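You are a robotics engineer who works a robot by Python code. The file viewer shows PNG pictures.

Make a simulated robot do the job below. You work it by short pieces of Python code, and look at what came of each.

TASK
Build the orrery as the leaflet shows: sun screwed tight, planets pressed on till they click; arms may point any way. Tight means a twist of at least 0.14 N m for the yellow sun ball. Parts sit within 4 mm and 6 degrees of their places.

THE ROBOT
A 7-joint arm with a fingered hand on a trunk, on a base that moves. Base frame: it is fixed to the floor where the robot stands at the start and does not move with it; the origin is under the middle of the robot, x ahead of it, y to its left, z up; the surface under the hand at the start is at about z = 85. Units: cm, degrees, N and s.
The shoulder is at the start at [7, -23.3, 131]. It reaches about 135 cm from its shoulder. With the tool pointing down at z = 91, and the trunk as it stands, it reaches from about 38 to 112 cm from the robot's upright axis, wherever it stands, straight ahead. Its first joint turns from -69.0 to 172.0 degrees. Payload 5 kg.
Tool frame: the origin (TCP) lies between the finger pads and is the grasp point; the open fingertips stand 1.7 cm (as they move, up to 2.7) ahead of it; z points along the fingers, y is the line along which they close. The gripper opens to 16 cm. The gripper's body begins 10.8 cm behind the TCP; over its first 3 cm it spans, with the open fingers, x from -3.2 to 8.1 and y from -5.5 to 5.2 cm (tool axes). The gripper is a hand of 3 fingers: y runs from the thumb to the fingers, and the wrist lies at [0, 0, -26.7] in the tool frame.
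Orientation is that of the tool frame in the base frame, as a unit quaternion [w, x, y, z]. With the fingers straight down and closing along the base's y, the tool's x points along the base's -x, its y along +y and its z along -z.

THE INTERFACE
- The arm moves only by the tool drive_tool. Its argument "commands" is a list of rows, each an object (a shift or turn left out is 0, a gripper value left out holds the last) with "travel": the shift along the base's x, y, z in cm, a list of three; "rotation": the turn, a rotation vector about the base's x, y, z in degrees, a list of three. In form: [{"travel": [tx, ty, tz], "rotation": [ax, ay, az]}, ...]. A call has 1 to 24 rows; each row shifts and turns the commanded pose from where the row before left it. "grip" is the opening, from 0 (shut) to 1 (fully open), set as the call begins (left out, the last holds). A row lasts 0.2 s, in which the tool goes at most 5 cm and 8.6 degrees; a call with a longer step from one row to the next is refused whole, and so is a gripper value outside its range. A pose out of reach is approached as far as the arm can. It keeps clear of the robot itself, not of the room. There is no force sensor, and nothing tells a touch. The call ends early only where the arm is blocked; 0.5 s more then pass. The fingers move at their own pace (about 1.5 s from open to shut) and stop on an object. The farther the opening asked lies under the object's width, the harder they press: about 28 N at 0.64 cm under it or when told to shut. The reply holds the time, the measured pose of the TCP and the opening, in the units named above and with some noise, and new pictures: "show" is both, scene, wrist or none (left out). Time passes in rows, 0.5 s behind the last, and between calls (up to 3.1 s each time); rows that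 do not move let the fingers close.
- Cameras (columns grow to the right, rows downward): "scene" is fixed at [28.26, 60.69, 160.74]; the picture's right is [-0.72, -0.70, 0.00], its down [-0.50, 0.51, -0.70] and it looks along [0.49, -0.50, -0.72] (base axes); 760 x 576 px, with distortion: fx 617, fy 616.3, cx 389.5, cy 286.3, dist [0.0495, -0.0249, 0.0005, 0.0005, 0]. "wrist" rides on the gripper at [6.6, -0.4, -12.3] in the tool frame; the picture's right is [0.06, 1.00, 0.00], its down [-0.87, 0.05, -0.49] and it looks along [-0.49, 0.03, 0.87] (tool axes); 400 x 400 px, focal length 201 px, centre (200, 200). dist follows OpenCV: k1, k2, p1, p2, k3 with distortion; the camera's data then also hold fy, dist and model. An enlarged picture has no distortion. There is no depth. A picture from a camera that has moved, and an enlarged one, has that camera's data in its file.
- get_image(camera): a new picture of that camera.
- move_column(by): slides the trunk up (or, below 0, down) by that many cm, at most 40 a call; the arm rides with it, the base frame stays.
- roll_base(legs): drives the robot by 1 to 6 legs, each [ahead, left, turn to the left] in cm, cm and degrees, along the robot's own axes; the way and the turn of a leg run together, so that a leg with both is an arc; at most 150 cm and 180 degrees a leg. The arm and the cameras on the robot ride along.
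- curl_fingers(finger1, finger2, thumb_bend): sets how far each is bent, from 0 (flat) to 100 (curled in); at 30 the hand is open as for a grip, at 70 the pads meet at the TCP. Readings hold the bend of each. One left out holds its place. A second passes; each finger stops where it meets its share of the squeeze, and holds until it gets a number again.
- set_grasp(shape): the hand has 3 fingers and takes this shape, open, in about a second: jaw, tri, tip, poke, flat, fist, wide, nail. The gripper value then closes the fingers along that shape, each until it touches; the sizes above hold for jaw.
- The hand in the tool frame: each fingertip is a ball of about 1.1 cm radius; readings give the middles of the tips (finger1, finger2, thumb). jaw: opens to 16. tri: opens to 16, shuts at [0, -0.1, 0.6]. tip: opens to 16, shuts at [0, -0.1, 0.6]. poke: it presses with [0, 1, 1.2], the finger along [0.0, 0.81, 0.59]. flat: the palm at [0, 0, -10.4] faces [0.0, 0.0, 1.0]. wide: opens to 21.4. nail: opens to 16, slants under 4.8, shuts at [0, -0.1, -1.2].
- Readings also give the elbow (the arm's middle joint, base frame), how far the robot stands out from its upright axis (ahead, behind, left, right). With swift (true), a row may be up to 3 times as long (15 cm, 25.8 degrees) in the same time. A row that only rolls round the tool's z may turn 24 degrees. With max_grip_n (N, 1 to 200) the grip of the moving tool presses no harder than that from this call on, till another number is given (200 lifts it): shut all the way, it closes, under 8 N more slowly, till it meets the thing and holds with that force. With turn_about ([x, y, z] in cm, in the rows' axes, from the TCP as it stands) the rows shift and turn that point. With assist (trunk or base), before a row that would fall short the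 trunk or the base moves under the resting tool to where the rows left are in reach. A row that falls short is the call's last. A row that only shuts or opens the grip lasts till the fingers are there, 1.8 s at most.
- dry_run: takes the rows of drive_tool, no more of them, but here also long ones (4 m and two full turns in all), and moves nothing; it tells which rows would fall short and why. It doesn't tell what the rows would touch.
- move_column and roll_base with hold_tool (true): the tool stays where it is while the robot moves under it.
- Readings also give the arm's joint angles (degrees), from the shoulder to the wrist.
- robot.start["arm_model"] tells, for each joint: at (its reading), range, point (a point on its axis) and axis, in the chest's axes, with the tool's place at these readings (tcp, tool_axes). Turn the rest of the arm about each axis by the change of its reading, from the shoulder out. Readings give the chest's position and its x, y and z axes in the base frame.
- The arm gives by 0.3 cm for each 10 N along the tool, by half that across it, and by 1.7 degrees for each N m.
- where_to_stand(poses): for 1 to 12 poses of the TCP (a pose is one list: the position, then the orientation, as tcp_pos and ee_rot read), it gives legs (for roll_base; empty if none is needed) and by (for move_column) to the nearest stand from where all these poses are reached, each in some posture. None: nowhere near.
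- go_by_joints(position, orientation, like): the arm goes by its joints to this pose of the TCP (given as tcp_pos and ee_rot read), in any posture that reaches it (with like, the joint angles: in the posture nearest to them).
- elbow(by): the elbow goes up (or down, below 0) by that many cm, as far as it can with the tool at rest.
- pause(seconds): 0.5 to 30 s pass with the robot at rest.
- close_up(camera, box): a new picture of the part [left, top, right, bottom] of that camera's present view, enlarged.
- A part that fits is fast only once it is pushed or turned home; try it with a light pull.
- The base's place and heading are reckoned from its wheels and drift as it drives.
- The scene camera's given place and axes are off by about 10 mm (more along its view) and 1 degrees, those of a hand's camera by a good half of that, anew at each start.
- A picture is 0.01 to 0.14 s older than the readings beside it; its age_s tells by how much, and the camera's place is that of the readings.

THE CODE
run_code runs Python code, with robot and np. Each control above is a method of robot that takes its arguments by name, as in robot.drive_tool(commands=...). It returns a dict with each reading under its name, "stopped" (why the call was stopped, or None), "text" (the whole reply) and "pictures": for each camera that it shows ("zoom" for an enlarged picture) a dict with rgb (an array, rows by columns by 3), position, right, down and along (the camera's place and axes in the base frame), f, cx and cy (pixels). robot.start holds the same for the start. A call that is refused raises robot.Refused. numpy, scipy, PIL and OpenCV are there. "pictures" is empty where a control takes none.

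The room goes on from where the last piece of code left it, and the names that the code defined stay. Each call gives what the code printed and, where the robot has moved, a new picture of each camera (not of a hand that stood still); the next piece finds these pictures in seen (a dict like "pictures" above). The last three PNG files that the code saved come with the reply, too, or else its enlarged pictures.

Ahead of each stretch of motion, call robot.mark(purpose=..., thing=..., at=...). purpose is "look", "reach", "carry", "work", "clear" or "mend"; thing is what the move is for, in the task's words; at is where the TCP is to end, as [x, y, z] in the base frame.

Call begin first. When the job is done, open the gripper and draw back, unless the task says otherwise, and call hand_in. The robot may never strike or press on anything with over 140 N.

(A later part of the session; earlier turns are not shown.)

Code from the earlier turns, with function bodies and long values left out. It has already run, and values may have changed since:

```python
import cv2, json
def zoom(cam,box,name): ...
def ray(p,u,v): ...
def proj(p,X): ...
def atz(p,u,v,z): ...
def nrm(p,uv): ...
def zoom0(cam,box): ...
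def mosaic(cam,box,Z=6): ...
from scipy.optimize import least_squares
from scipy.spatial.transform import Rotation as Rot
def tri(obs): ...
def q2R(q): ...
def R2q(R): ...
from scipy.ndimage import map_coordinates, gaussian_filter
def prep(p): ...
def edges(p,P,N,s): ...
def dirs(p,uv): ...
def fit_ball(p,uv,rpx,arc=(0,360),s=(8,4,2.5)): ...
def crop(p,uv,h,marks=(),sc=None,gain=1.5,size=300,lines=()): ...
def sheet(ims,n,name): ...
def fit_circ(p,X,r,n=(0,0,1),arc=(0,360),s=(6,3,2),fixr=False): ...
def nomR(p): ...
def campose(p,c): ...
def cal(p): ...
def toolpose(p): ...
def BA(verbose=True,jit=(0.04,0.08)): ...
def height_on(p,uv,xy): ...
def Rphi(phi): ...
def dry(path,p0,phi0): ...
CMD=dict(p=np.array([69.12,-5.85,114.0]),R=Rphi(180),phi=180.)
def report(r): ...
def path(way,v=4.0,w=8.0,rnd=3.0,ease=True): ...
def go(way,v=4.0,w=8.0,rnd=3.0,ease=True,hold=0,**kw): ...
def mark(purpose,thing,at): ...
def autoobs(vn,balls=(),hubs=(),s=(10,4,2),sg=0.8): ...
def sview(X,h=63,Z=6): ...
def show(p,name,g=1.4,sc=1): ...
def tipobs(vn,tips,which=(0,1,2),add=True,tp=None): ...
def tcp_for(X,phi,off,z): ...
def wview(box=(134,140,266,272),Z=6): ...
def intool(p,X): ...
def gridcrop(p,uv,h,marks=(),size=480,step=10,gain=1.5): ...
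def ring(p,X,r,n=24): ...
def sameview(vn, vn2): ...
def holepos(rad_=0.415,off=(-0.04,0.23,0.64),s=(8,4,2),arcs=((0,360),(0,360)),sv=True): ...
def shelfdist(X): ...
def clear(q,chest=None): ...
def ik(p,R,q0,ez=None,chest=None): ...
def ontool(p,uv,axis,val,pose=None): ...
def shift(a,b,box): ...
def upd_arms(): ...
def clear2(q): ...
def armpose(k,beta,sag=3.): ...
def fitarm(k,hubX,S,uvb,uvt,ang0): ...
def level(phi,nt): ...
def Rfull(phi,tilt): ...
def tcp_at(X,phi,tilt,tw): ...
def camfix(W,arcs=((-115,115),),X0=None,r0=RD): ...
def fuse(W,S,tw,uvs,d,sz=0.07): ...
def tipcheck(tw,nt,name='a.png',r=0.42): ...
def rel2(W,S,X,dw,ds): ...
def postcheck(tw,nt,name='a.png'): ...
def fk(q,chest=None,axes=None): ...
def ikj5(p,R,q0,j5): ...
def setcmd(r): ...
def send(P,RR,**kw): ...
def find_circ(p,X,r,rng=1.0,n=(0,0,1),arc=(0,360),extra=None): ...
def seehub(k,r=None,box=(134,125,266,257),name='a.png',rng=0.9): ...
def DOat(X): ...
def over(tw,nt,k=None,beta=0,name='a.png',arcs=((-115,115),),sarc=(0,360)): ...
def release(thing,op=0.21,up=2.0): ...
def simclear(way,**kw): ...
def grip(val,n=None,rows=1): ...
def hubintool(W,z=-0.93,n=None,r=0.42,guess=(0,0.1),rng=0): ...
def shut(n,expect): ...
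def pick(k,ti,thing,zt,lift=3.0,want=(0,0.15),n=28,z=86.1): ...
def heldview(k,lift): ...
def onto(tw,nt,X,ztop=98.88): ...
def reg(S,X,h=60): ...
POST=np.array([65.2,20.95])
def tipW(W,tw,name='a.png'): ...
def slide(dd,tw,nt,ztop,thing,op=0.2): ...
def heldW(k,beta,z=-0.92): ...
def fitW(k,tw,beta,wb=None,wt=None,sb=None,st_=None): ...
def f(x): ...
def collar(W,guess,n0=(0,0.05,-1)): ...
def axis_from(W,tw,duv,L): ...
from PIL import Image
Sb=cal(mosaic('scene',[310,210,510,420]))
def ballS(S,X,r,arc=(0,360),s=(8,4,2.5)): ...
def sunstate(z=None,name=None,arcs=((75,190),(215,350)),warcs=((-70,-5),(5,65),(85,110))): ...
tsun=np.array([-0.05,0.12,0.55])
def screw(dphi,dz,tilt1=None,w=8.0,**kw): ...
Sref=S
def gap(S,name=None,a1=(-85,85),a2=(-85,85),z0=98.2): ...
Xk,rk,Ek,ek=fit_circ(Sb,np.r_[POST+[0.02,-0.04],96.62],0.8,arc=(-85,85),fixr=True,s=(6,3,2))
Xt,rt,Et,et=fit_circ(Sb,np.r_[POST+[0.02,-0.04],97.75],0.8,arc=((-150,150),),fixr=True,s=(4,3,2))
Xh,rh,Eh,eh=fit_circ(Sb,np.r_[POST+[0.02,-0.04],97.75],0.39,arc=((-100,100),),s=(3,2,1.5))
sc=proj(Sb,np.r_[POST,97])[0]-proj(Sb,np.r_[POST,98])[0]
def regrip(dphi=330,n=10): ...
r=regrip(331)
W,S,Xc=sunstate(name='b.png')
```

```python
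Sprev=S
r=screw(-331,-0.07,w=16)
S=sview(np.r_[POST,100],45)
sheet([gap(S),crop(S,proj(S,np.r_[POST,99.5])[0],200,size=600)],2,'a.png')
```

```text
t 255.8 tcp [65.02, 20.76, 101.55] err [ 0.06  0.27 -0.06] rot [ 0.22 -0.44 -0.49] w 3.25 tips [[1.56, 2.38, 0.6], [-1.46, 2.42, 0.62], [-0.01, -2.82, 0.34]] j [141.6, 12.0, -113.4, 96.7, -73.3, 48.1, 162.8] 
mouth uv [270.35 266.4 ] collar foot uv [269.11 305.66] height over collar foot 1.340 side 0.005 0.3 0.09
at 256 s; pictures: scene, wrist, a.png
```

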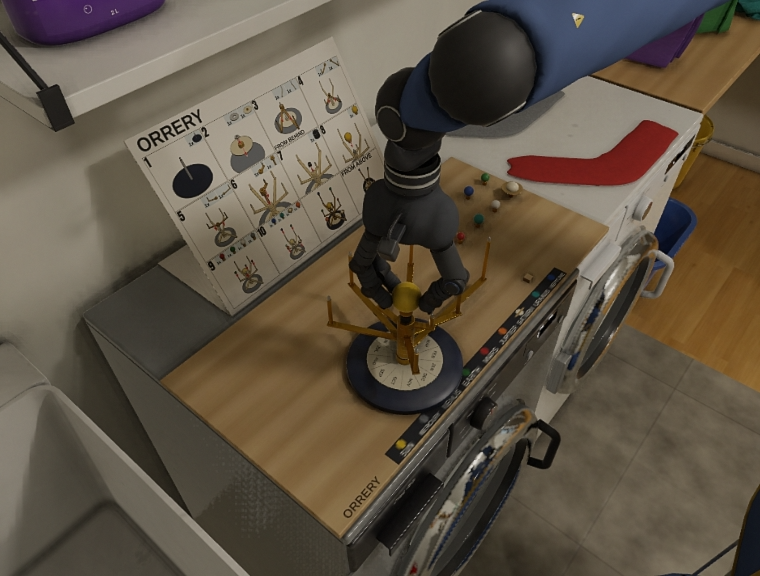

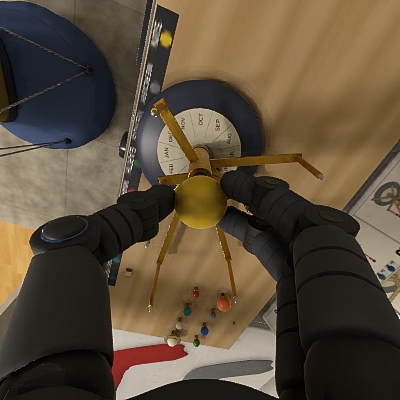

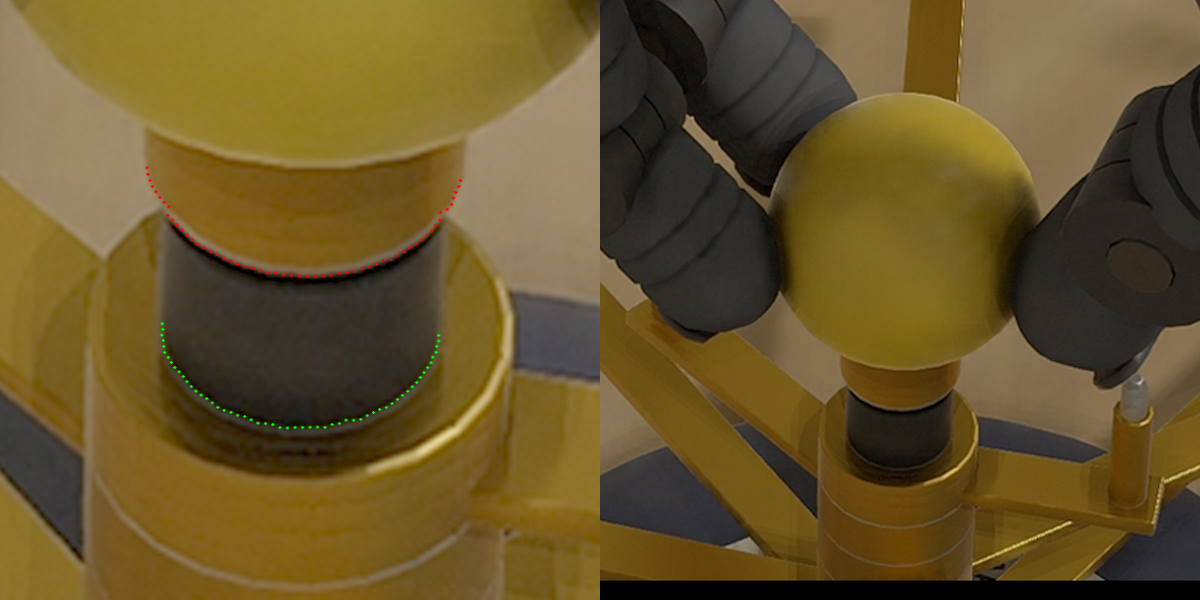

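```python
def dialpolar(S):
    a=np.radians(np.arange(60,210,0.25));rr=np.linspace(3.2,5.2,25)
    X=np.array([[POST[0]+r*np.cos(t),POST[1]+r*np.sin(t),87.95] for r in rr for t in a]);uv=proj(S,X)
    g=S['rgb'].astype(float).mean(2);v=map_coordinates(g,[uv[:,1]-.5,uv[:,0]-.5],order=1).reshape(len(rr),len(a))
    v=v-cv2.GaussianBlur(v,(0,0),12);return v
D0=dialpolar(Sb)
def dialturn():
    Sd=cal(mosaic('scene',[360,320,460,400]));D=dialpolar(Sd)
    sh=np.arange(-320,321);c=[np.corrcoef(D0[:,max(0,-s):600-max(0,s)].ravel(),D[:,max(0,s):600-max(0,-s)].ravel())[0,1] for s in sh]
    i=int(np.argmax(c));print('dial turned',sh[i]*0.25,'corr',round(c[i],2));return sh[i]*0.25
dialturn()
r=regrip(331)
r=screw(-113,-0.025,w=16)
S=sview(np.r_[POST,100],45);g1=gap(S);d=dialturn()
sheet([g1,crop(S,proj(S,np.r_[POST,99.5])[0],200,size=600)],2,'a.png')
```

```text
dial turned 0.0 corr 0.99
t 260.9 tcp [64.99, 20.81, 101.59] err [ 0.01  0.25 -0.02] rot [ 0.15 -0.32 -0.22] w 5.1 tips [[1.44, 3.54, 0.65], [-1.55, 3.56, 0.64], [-0.05, -3.69, 0.48]] j [160.7, -0.8, -144.9, 101.2, -21.7, 60.4, -145.2] 
t 262.9 tcp [64.91, 20.85, 101.62] err [-0.07  0.29  0.01] rot [-0.   -0.15 -0.54] w 3.3 tips [[1.54, 2.59, 0.55], [-1.53, 2.58, 0.66], [0.05, -2.69, 0.34]] j [160.7, -0.8, -144.9, 101.2, -21.7, 60.4, -145.0] 
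t 265.1 tcp [65.24, 20.76, 101.55] err [ 0.05  0.19 -0.03] rot [-0.19  0.02 -0.6 ] w 3.28 tips [[1.56, 2.53, 0.63], [-1.46, 2.5, 0.58], [0.0, -2.79, 0.38]] j [144.3, 10.4, -117.9, 96.6, -68.6, 50.9, -54.1] 
mouth uv [270.27 267.03] collar foot uv [269.04 305.74] height over collar foot 1.321 side 0.005 0.32 0.12
dial turned 0.0 corr 0.99
at 265 s; pictures: scene, wrist, a.png
```

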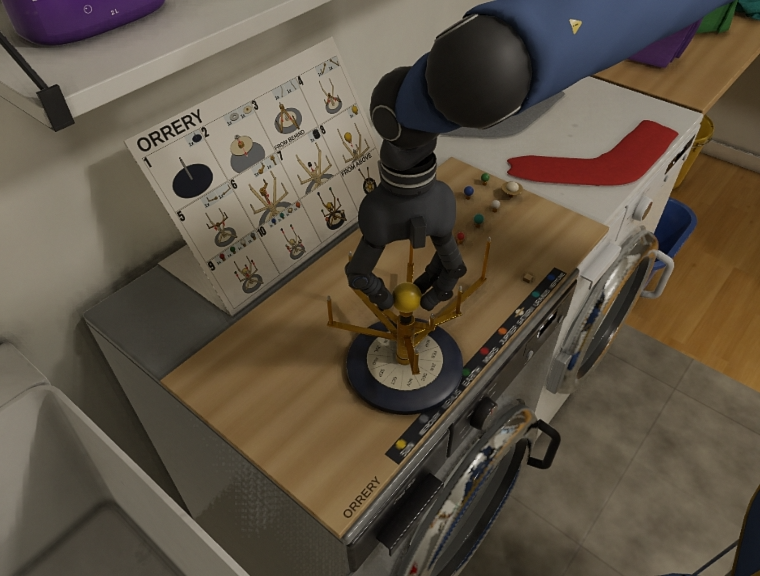

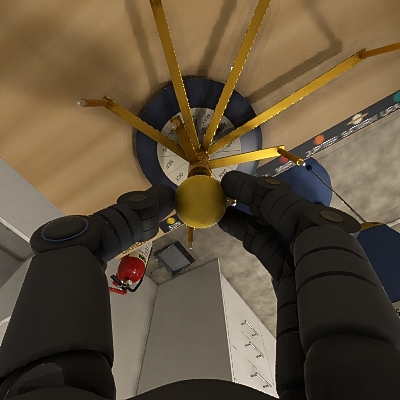

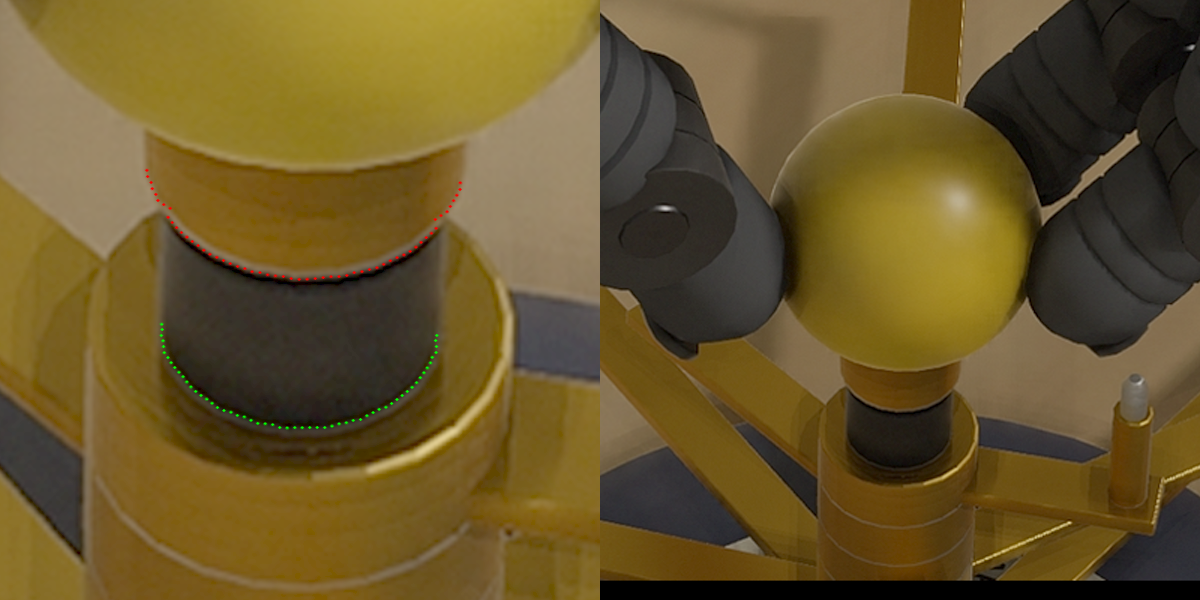

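```python
r=screw(-218,-0.05,w=14)
S=sview(np.r_[POST,100],45);g1=gap(S);d=dialturn()
sheet([g1,crop(S,proj(S,np.r_[POST,99.5])[0],200,size=600)],2,'a.png')
```

```text
t 268.8 tcp [64.96, 20.61, 101.51] err [-0.    0.12 -0.03] rot [ 0.19 -0.28 -0.24] w 3.28 tips [[1.56, 2.53, 0.63], [-1.51, 2.61, 0.56], [-0.07, -2.72, 0.34]] j [143.0, 11.3, -115.6, 96.8, -70.9, 49.5, 163.3] 
mouth uv [269.87 268.4 ] collar foot uv [269.22 305.73] height over collar foot 1.274 side -0.007 0.35 0.09
dial turned 0.0 corr 0.99
at 269 s; pictures: scene, wrist, a.png
```

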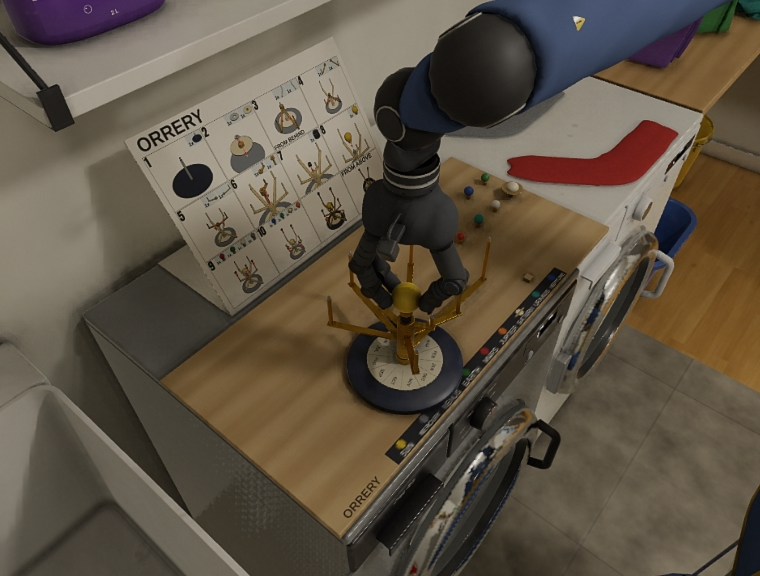

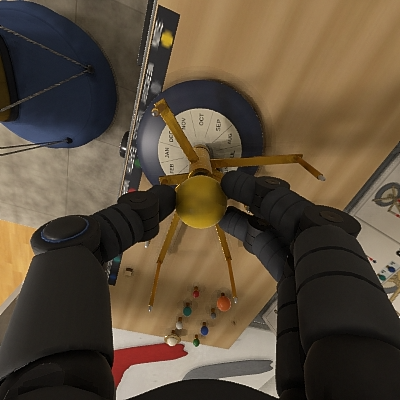

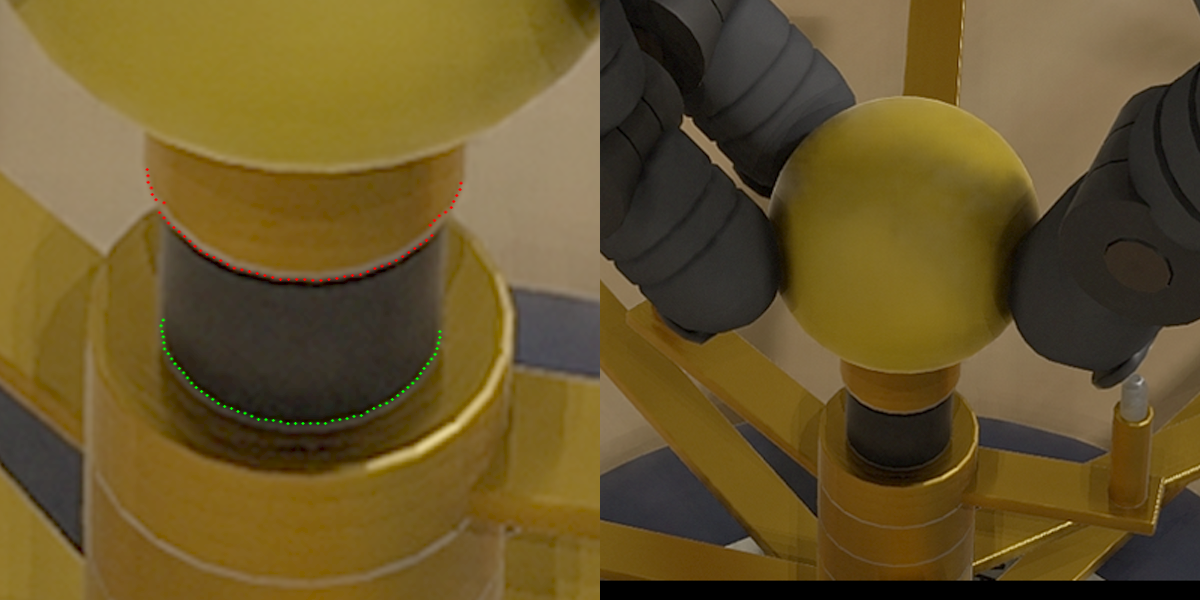

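```python
r=regrip(331)
r=screw(-113,-0.025,w=12)
S=sview(np.r_[POST,100],45);g1=gap(S);d=dialturn()
sheet([g1,crop(S,proj(S,np.r_[POST,99.5])[0],200,size=600)],2,'a.png')
```

```text
t 273.9 tcp [64.97, 20.59, 101.5] err [-0.01  0.03 -0.03] rot [ 0.08 -0.24 -0.06] w 5.17 tips [[1.45, 3.64, 0.55], [-1.57, 3.56, 0.6], [-0.04, -3.67, 0.58]] j [160.7, -0.8, -144.9, 101.2, -21.8, 60.4, -145.5] 
t 275.5 tcp [64.97, 20.6, 101.5] err [-0.01  0.04 -0.03] rot [ 0.08 -0.24 -0.13] w 3.22 tips [[1.54, 2.6, 0.54], [-1.5, 2.62, 0.65], [-0.04, -2.81, 0.46]] j [160.7, -0.8, -145.0, 101.2, -21.8, 60.5, -145.3] 
t 278.1 tcp [65.16, 20.7, 101.58] err [-0.03  0.13  0.07] rot [-0.05  0.1  -0.27] w 3.08 tips [[1.53, 2.4, 0.55], [-1.53, 2.44, 0.66], [-0.04, -2.65, 0.48]] j [144.1, 10.6, -117.6, 96.6, -68.8, 50.8, -54.6] 
mouth uv [270.14 268.84] collar foot uv [269.12 305.78] height over collar foot 1.261 side 0.001 0.35 0.11
dial turned 0.0 corr 0.99
at 278 s; pictures: scene, wrist, a.png
```

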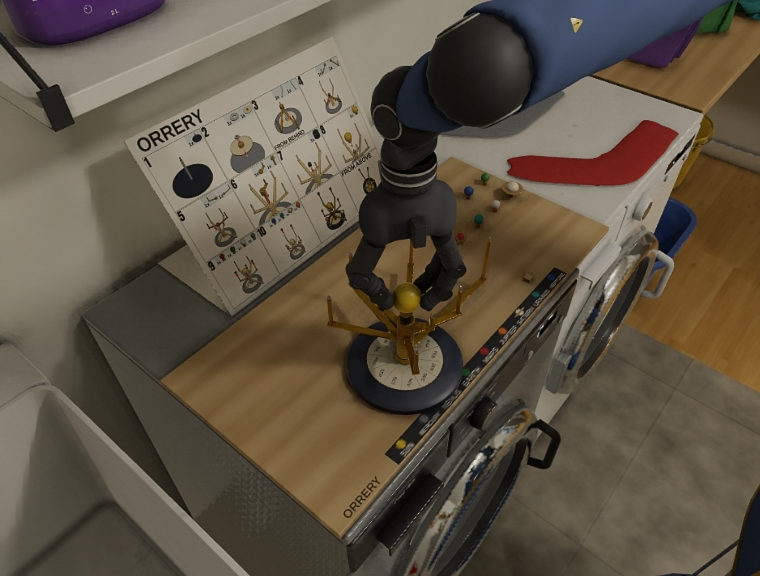

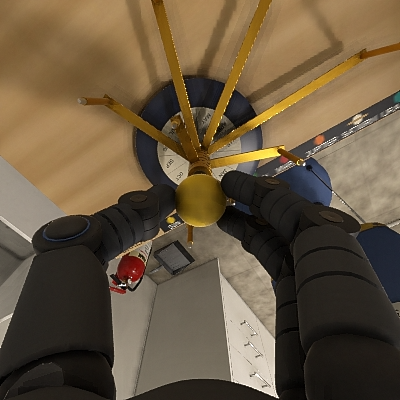

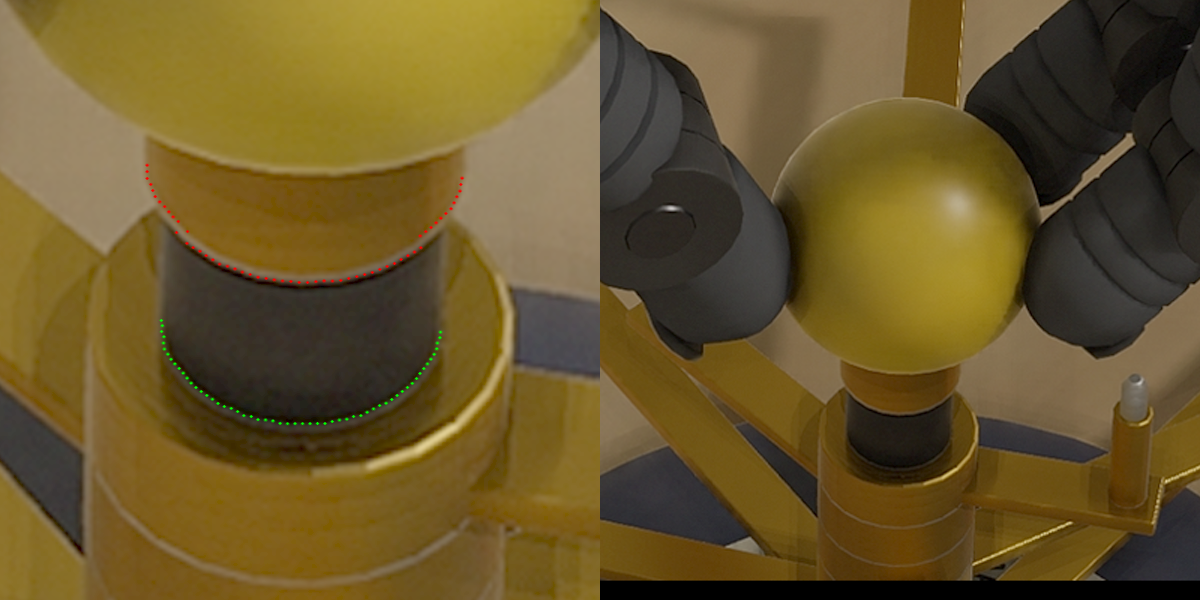

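```python
def avgz(cam,box,n=6):
    ps=[zoom0(cam,box) for i in range(n)];p=dict(ps[0]);p['avg']=np.mean([q['rgb'].astype(float) for q in ps],0);p['cam']=cam
    p['rgb']=np.clip(p['avg'],0,255).astype(np.uint8);return p
def hp(p,s1=1.2,s2=8,gain=40):
    g=np.log(p['avg'][...,:2].mean(2)+5);h=cv2.GaussianBlur(g,(0,0),s1)-cv2.GaussianBlur(g,(0,0),s2)
    return np.clip(128+h*128*gain,0,255).astype(np.uint8)
Z1=avgz('wrist',[168,169,234,235],8);print(Z1['rgb'].shape)
ZS1=avgz('scene',[375,268,440,330],8);print(ZS1['rgb'].shape)
a=cv2.resize(hp(Z1),(700,700));b=cv2.resize(hp(ZS1),(700,700))
Image.fromarray(np.hstack([a,b])).save('a.png')
full1=np.mean([robot.get_image(camera='wrist')['pictures']['wrist']['rgb'].astype(float) for i in range(4)],0)
```

```text
(400, 400, 3)
(575, 760, 3)
at 278 s; pictures: a.png
```

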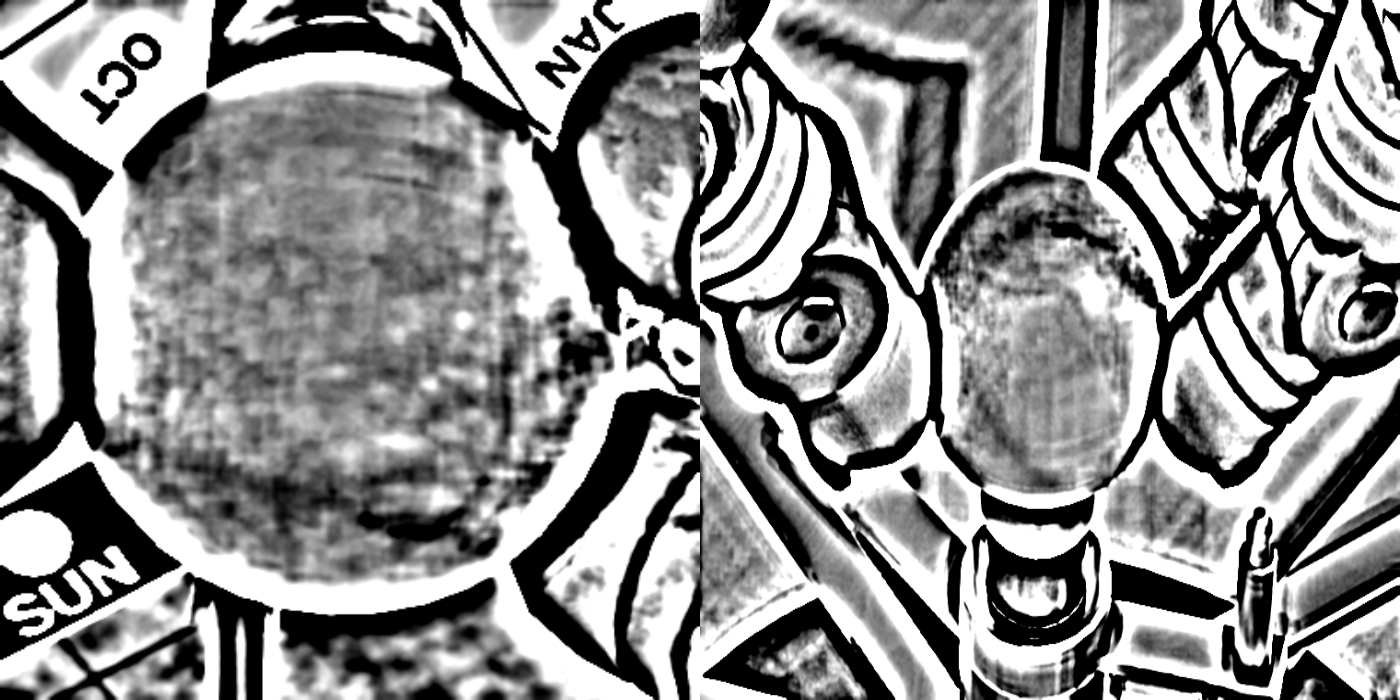

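```python
def ballh(S,arc=((55,125),(235,300))):
    uv2,al2,E2,e2=ballS(S,np.r_[POST+[0.02,-0.04],100.9],2.0,arc=arc,s=(6,3,2));print('ball uv',uv2,'r px',round(al2*S['f'],2),round(e2,2));return uv2,E2
Sprev=S;ballh(S)
r=screw(-110,-0.02,w=10)
S=sview(np.r_[POST,100],45);g1=gap(S,a1=(-60,60));gap(Sprev,a1=(-60,60));d=dialturn();uv2,E2=ballh(S)
sheet([g1,crop(S,proj(S,np.r_[POST,99.5])[0],200,[E2],size=600)],2,'a.png')
```

```text
ball uv [273.13 178.39] r px 92.27 0.32
t 281.1 tcp [65.29, 20.64, 101.63] err [0.16 0.27 0.14] rot [ 0.39  0.11 -0.12] w 3.07 tips [[1.53, 2.4, 0.55], [-1.53, 2.44, 0.66], [-0.04, -2.65, 0.48]] j [143.3, 11.4, -116.2, 96.7, -70.2, 49.9, 54.9] 
mouth uv [268.58 261.65] collar foot uv [269.73 306.08] height over collar foot 1.517 side -0.051 0.53 0.2
mouth uv [264.25 260.77] collar foot uv [269.12 305.78] height over collar foot 1.536 side -0.135 0.67 0.11
dial turned 0.0 corr 0.99
ball uv [268.76 178.89] r px 92.36 0.62
at 281 s; pictures: scene, wrist, a.png
```

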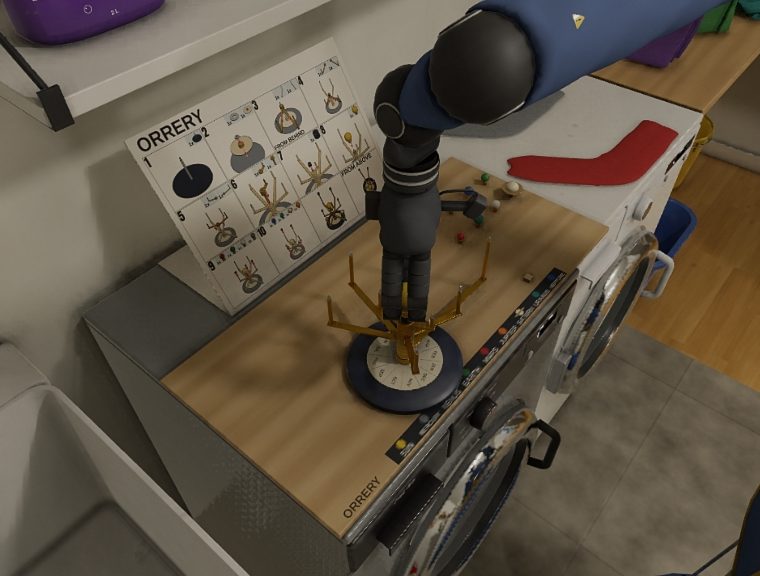

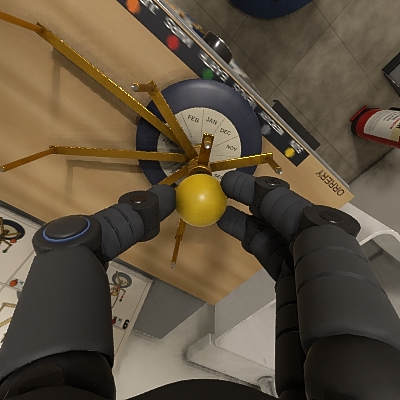

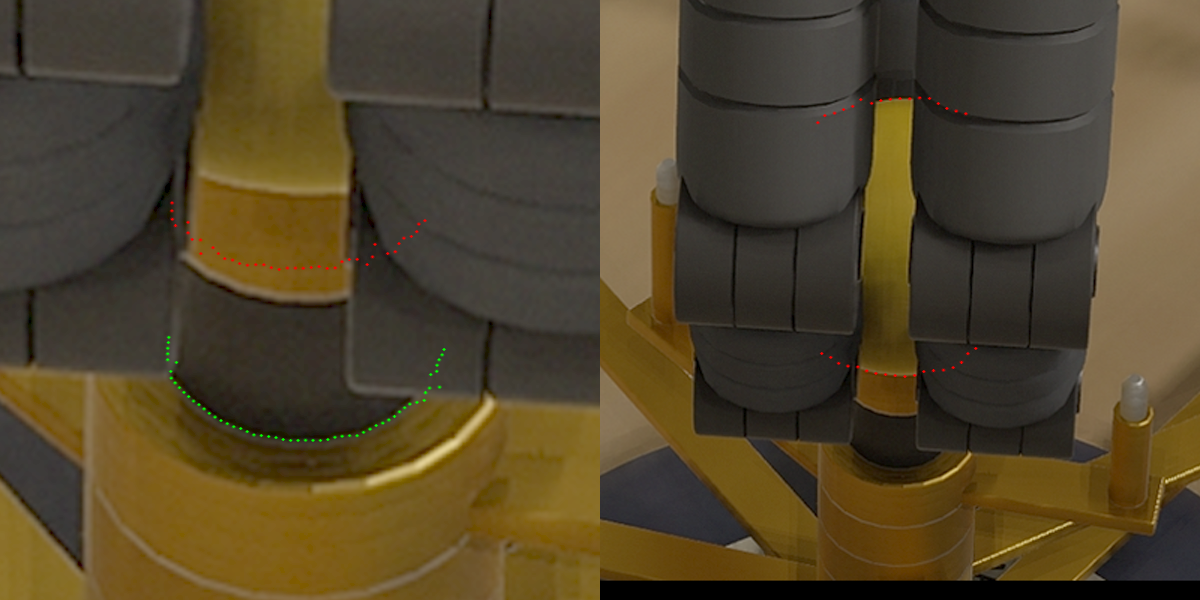

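```python
def prof(S,cols=range(256,272),rows=((78,95),(262,278),(287,303),(326,340))):
    g=np.sqrt(S['rgb'].astype(float)+4);out=[]
    for a,b in rows:
        v=g[a:b,list(cols)].mean(1);d=np.linalg.norm(v[2:]-v[:-2],axis=1);i=int(np.clip(d.argmax(),1,len(d)-2))
        out.append(a+1+i+0.5*(d[i-1]-d[i+1])/(d[i-1]-2*d[i]+d[i+1]))
    return np.round(out,2)
print(prof(Sref,rows=((70,90),(255,272),(282,296),(326,340))),prof(Sprev),prof(S))
sheet([crop(Sprev,(268,285),60,size=600,gain=2),crop(S,(268,285),60,size=600,gain=2)],2,'a.png')
```

```text
[ 78.23 262.43 289.7  331.92] [ 87.12 269.79 296.69 332.01] [ 86.79 270.68 297.33 332.1 ]
at 281 s; pictures: a.png
```

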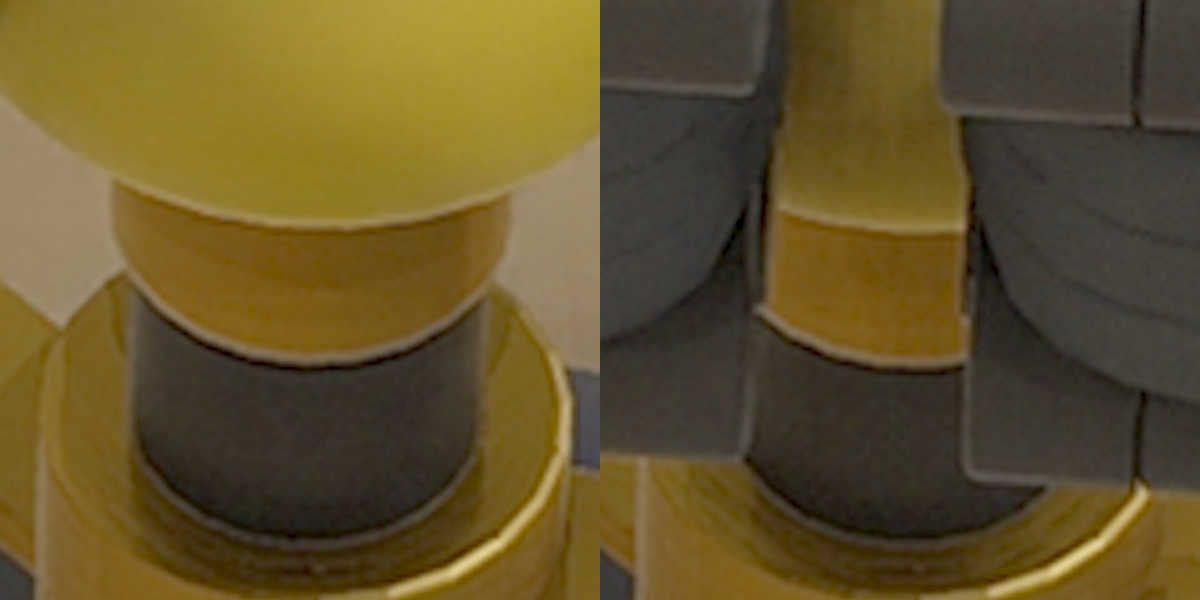

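```python
HIST=[(1104,prof(Sprev)),(1214,prof(S))]
Sprev=S
r=screw(-108,0,w=10)
S=sview(np.r_[POST,100],45);g1=gap(S,z0=97.9);d=dialturn();uv2,E2=ballh(S);print(prof(S));HIST.append((1322,prof(S)))
sheet([g1,crop(S,proj(S,np.r_[POST,99.5])[0],200,[E2],size=600)],2,'a.png')
```

```text
t 283.9 tcp [65.07, 20.63, 101.7] err [0.11 0.14 0.21] rot [ 0.13 -0.37 -0.56] w 3.05 tips [[1.53, 2.4, 0.55], [-1.53, 2.44, 0.66], [-0.04, -2.65, 0.48]] j [141.7, 11.9, -113.6, 96.6, -73.2, 48.2, 162.7] 
mouth uv [270.56 270.69] collar foot uv [269.3  305.77] height over collar foot 1.197 side 0.008 0.39 0.11
dial turned 0.0 corr 0.99
ball uv [272.87 179.97] r px 92.33 0.32
[ 87.27 271.35 298.16 331.96]
at 284 s; pictures: scene, wrist, a.png
```

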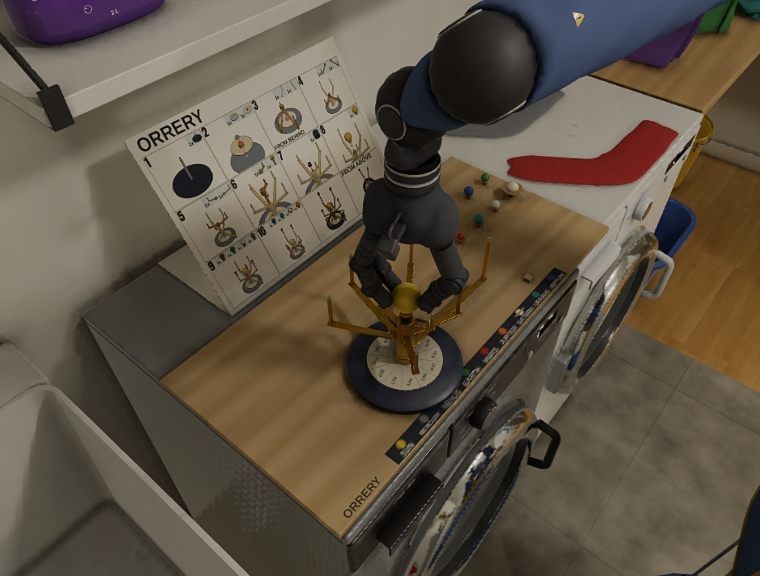

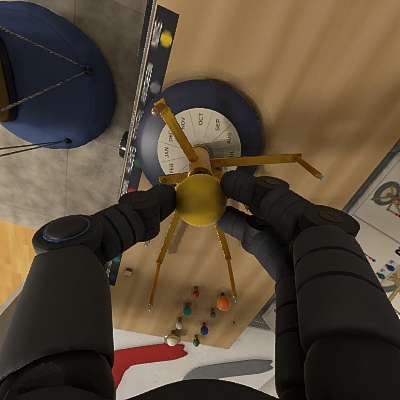

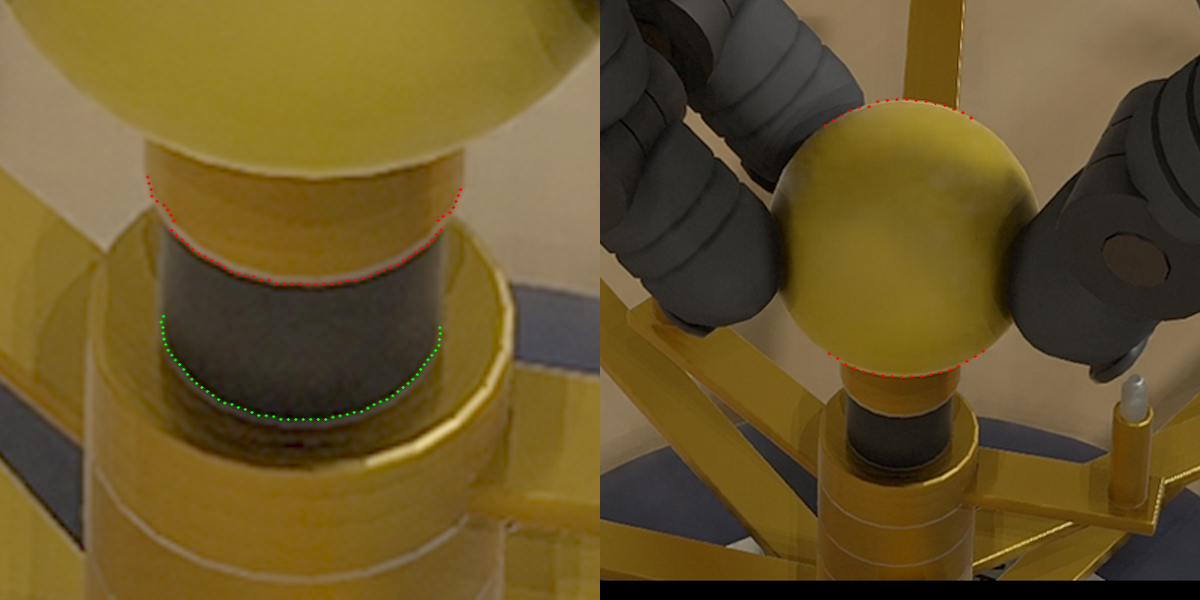

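```python
r=regrip(331)
r=screw(-128,-0.03,w=12)
Sprev=S
S=sview(np.r_[POST,100],45);g1=gap(S,z0=97.85);d=dialturn();uv2,E2=ballh(S);print(prof(S));HIST.append((1450,prof(S)))
sheet([g1,crop(S,proj(S,np.r_[POST,99.5])[0],200,[E2],size=600)],2,'a.png')
```

```text
t 289.0 tcp [65.07, 20.75, 101.51] err [0.09 0.19 0.02] rot [-0.08 -0.06 -0.13] w 5.04 tips [[1.53, 3.58, 0.62], [-1.5, 3.55, 0.66], [-0.04, -3.65, 0.49]] j [160.6, -0.9, -144.9, 101.1, -22.0, 60.6, -145.6] 
t 290.3 tcp [65.06, 20.74, 101.5] err [0.08 0.18 0.01] rot [-0.16 -0.14 -0.29] w 3.13 tips [[1.49, 2.49, 0.6], [-1.51, 2.69, 0.56], [0.06, -2.69, 0.56]] j [160.6, -0.9, -144.9, 101.1, -22.0, 60.6, -145.4] 
t 293.2 tcp [65.33, 20.74, 101.61] err [0.12 0.2  0.15] rot [-0.17  0.04  0.08] w 2.95 tips [[1.55, 2.37, 0.63], [-1.47, 2.53, 0.74], [0.06, -2.69, 0.56]] j [142.6, 11.0, -115.5, 96.1, -71.8, 49.6, -41.1] 
mouth uv [269.99 271.59] collar foot uv [269.19 305.78] height over collar foot 1.167 side -0.002 0.36 0.13
dial turned 0.0 corr 0.99
ball uv [272.42 180.7 ] r px 92.41 0.17
[ 89.91 272.14 299.   331.99]
at 293 s; pictures: scene, wrist, a.png
```

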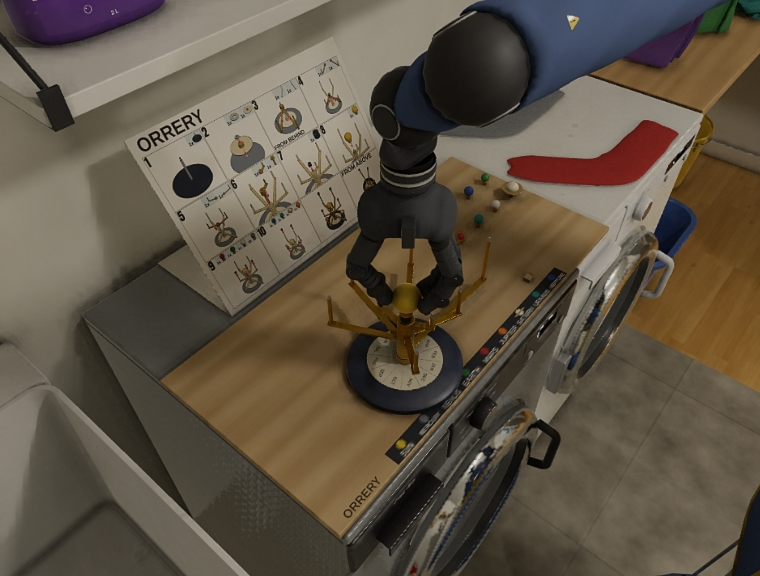

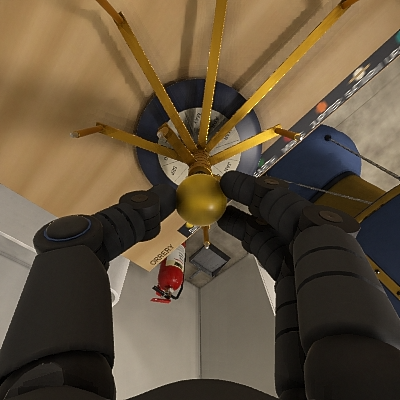

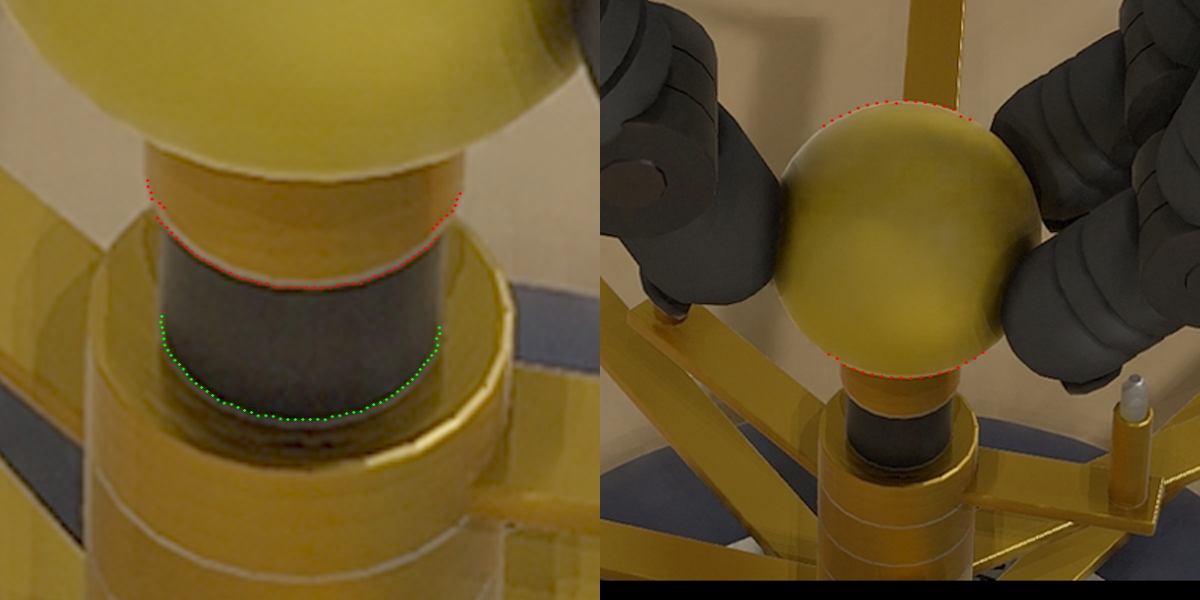

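```python
def profavg(n=4):
    return np.mean([prof(sview(np.r_[POST,100],45),cols=range(258,282)) for i in range(n)],0).round(2)
def rotavg(n=6):
    return None
print(profavg())
r=screw(-45,0,w=6)
print(profavg());d=dialturn()
S=sview(np.r_[POST,100],45);uv2,E2=ballh(S)
sheet([crop(S,proj(S,np.r_[POST,99.5])[0],200,[E2],size=600)],1,'a.png')
print(robot.get_image(camera='wrist').keys())
```

```text
[ 87.92 272.37 299.08 331.98]
t 295.4 tcp [65.38, 20.62, 101.79] err [0.17 0.18 0.33] rot [0.24 0.26 0.16] w 2.95 tips [[1.49, 2.3, 0.48], [-1.47, 2.53, 0.74], [0.0, -2.58, 0.41]] j [142.4, 11.4, -115.2, 95.9, -72.0, 49.8, 3.5] 
[ 88.02 266.51 299.16 332.06]
dial turned 0.0 corr 0.98
ball uv [273.59 181.26] r px 92.37 0.45
dict_keys(['stopped', 'text', 'taken', 'pictures'])
at 295 s; pictures: scene, wrist, a.png
```

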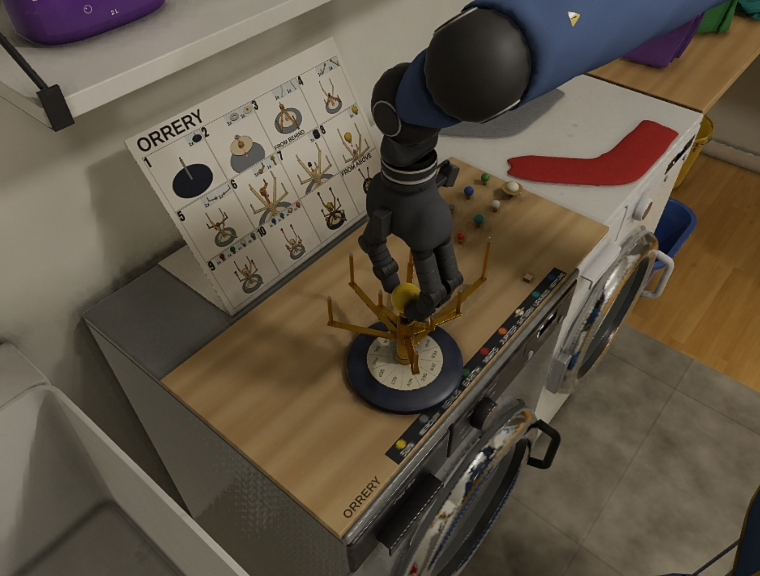

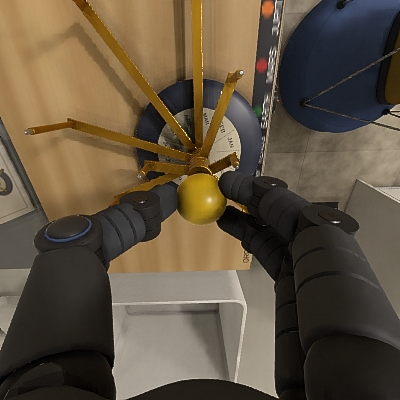

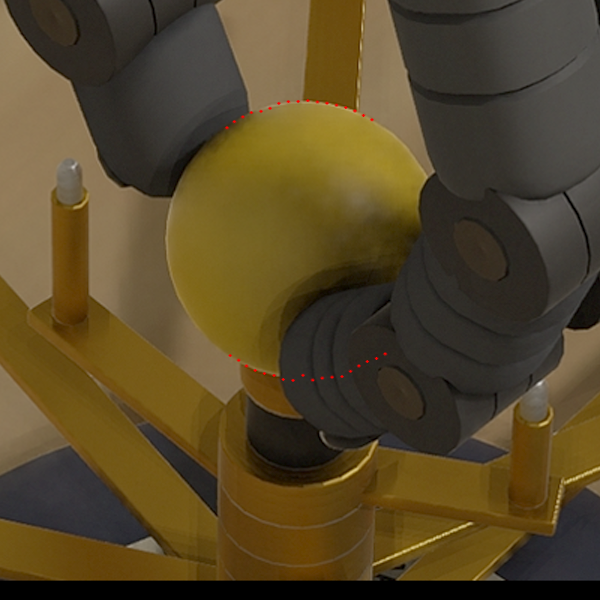

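```python
WA=wview((40,0,360,180),Z=3)
r=grip(0.34,rows=3)
WB=wview((40,0,360,180),Z=3)
def relpose(WA,WB,depthfn,mask=None):
    ga=cv2.cvtColor(WA['rgb'],cv2.COLOR_RGB2GRAY);gb=cv2.cvtColor(WB['rgb'],cv2.COLOR_RGB2GRAY)
    pa=cv2.goodFeaturesToTrack(ga,600,0.01,8,mask=mask);pb,st,er=cv2.calcOpticalFlowPyrLK(ga,gb,pa,None,winSize=(21,21),maxLevel=3)
    pa2,st2,_=cv2.calcOpticalFlowPyrLK(gb,ga,pb,None,winSize=(21,21),maxLevel=3)
    ok=(st[:,0]==1)&(np.linalg.norm(pa2-pa,axis=2)[:,0]<0.15);pa=pa[ok,0]+.5;pb=pb[ok,0]+.5
    X=[];U=[];A=[]
    for a,b in zip(pa,pb):
        x=depthfn(a)
        if x is not None: X.append(x);U.append(b);A.append(a)
    X=np.array(X);U=np.array(U);o,R=toolpose(WA)
    def res(x):
        Q=Rot.from_rotvec(np.radians(x[3:])).as_matrix();p=dict(WA);p['position']=o+x[:3]+Q@(WA['position']-o)
        for k in('right','down','along'): p[k]=Q@WA[k]
        return (proj(p,X)-U).ravel()
    s=least_squares(res,np.zeros(6),loss='cauchy',f_scale=0.3);e=np.abs(s.fun).reshape(-1,2).max(1)
    print('n',len(X),'inl',(e<0.5).sum(),'move',s.x[:3].round(3),'turn',s.x[3:].round(3),'med',np.median(e).round(2));return s.x,np.array(A),e
def dep(a):
    x=atz(WA,*a,87.95)
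    if np.linalg.norm(x[:2]-POST)<5.6: return x
    x=atz(WA,*a,86.17)
    if x[0]>55: return x
    x=atz(WA,*a,0)
    return x if x[0]<25 else None
x,A_,e=relpose(WA,WB,dep)
im=WA['rgb'].copy()
for a,ee in zip(A_,e): cv2.circle(im,(int(a[0]),int(a[1])),3,(0,255,0) if ee<0.5 else (255,0,0),1)
Image.fromarray(np.vstack([im,WB['rgb']])).save('a.png');print(profavg())
```

```text
t 296.9 tcp [65.26, 20.71, 101.67] err [0.05 0.27 0.21] rot [ 0.24  0.42 -0.16] w 5.47 tips [[1.42, 3.82, 0.58], [-1.52, 3.79, 0.7], [-0.02, -3.91, 0.51]] j [142.2, 11.5, -115.1, 96.1, -72.0, 49.5, 4.1] 
n 231 inl 185 move [ 0.    0.1  -0.23] turn [ 0.02  0.12 -0.39] med 0.13
[ 87.98 272.41 299.12 331.98]
at 297 s; pictures: scene, wrist, a.png
```

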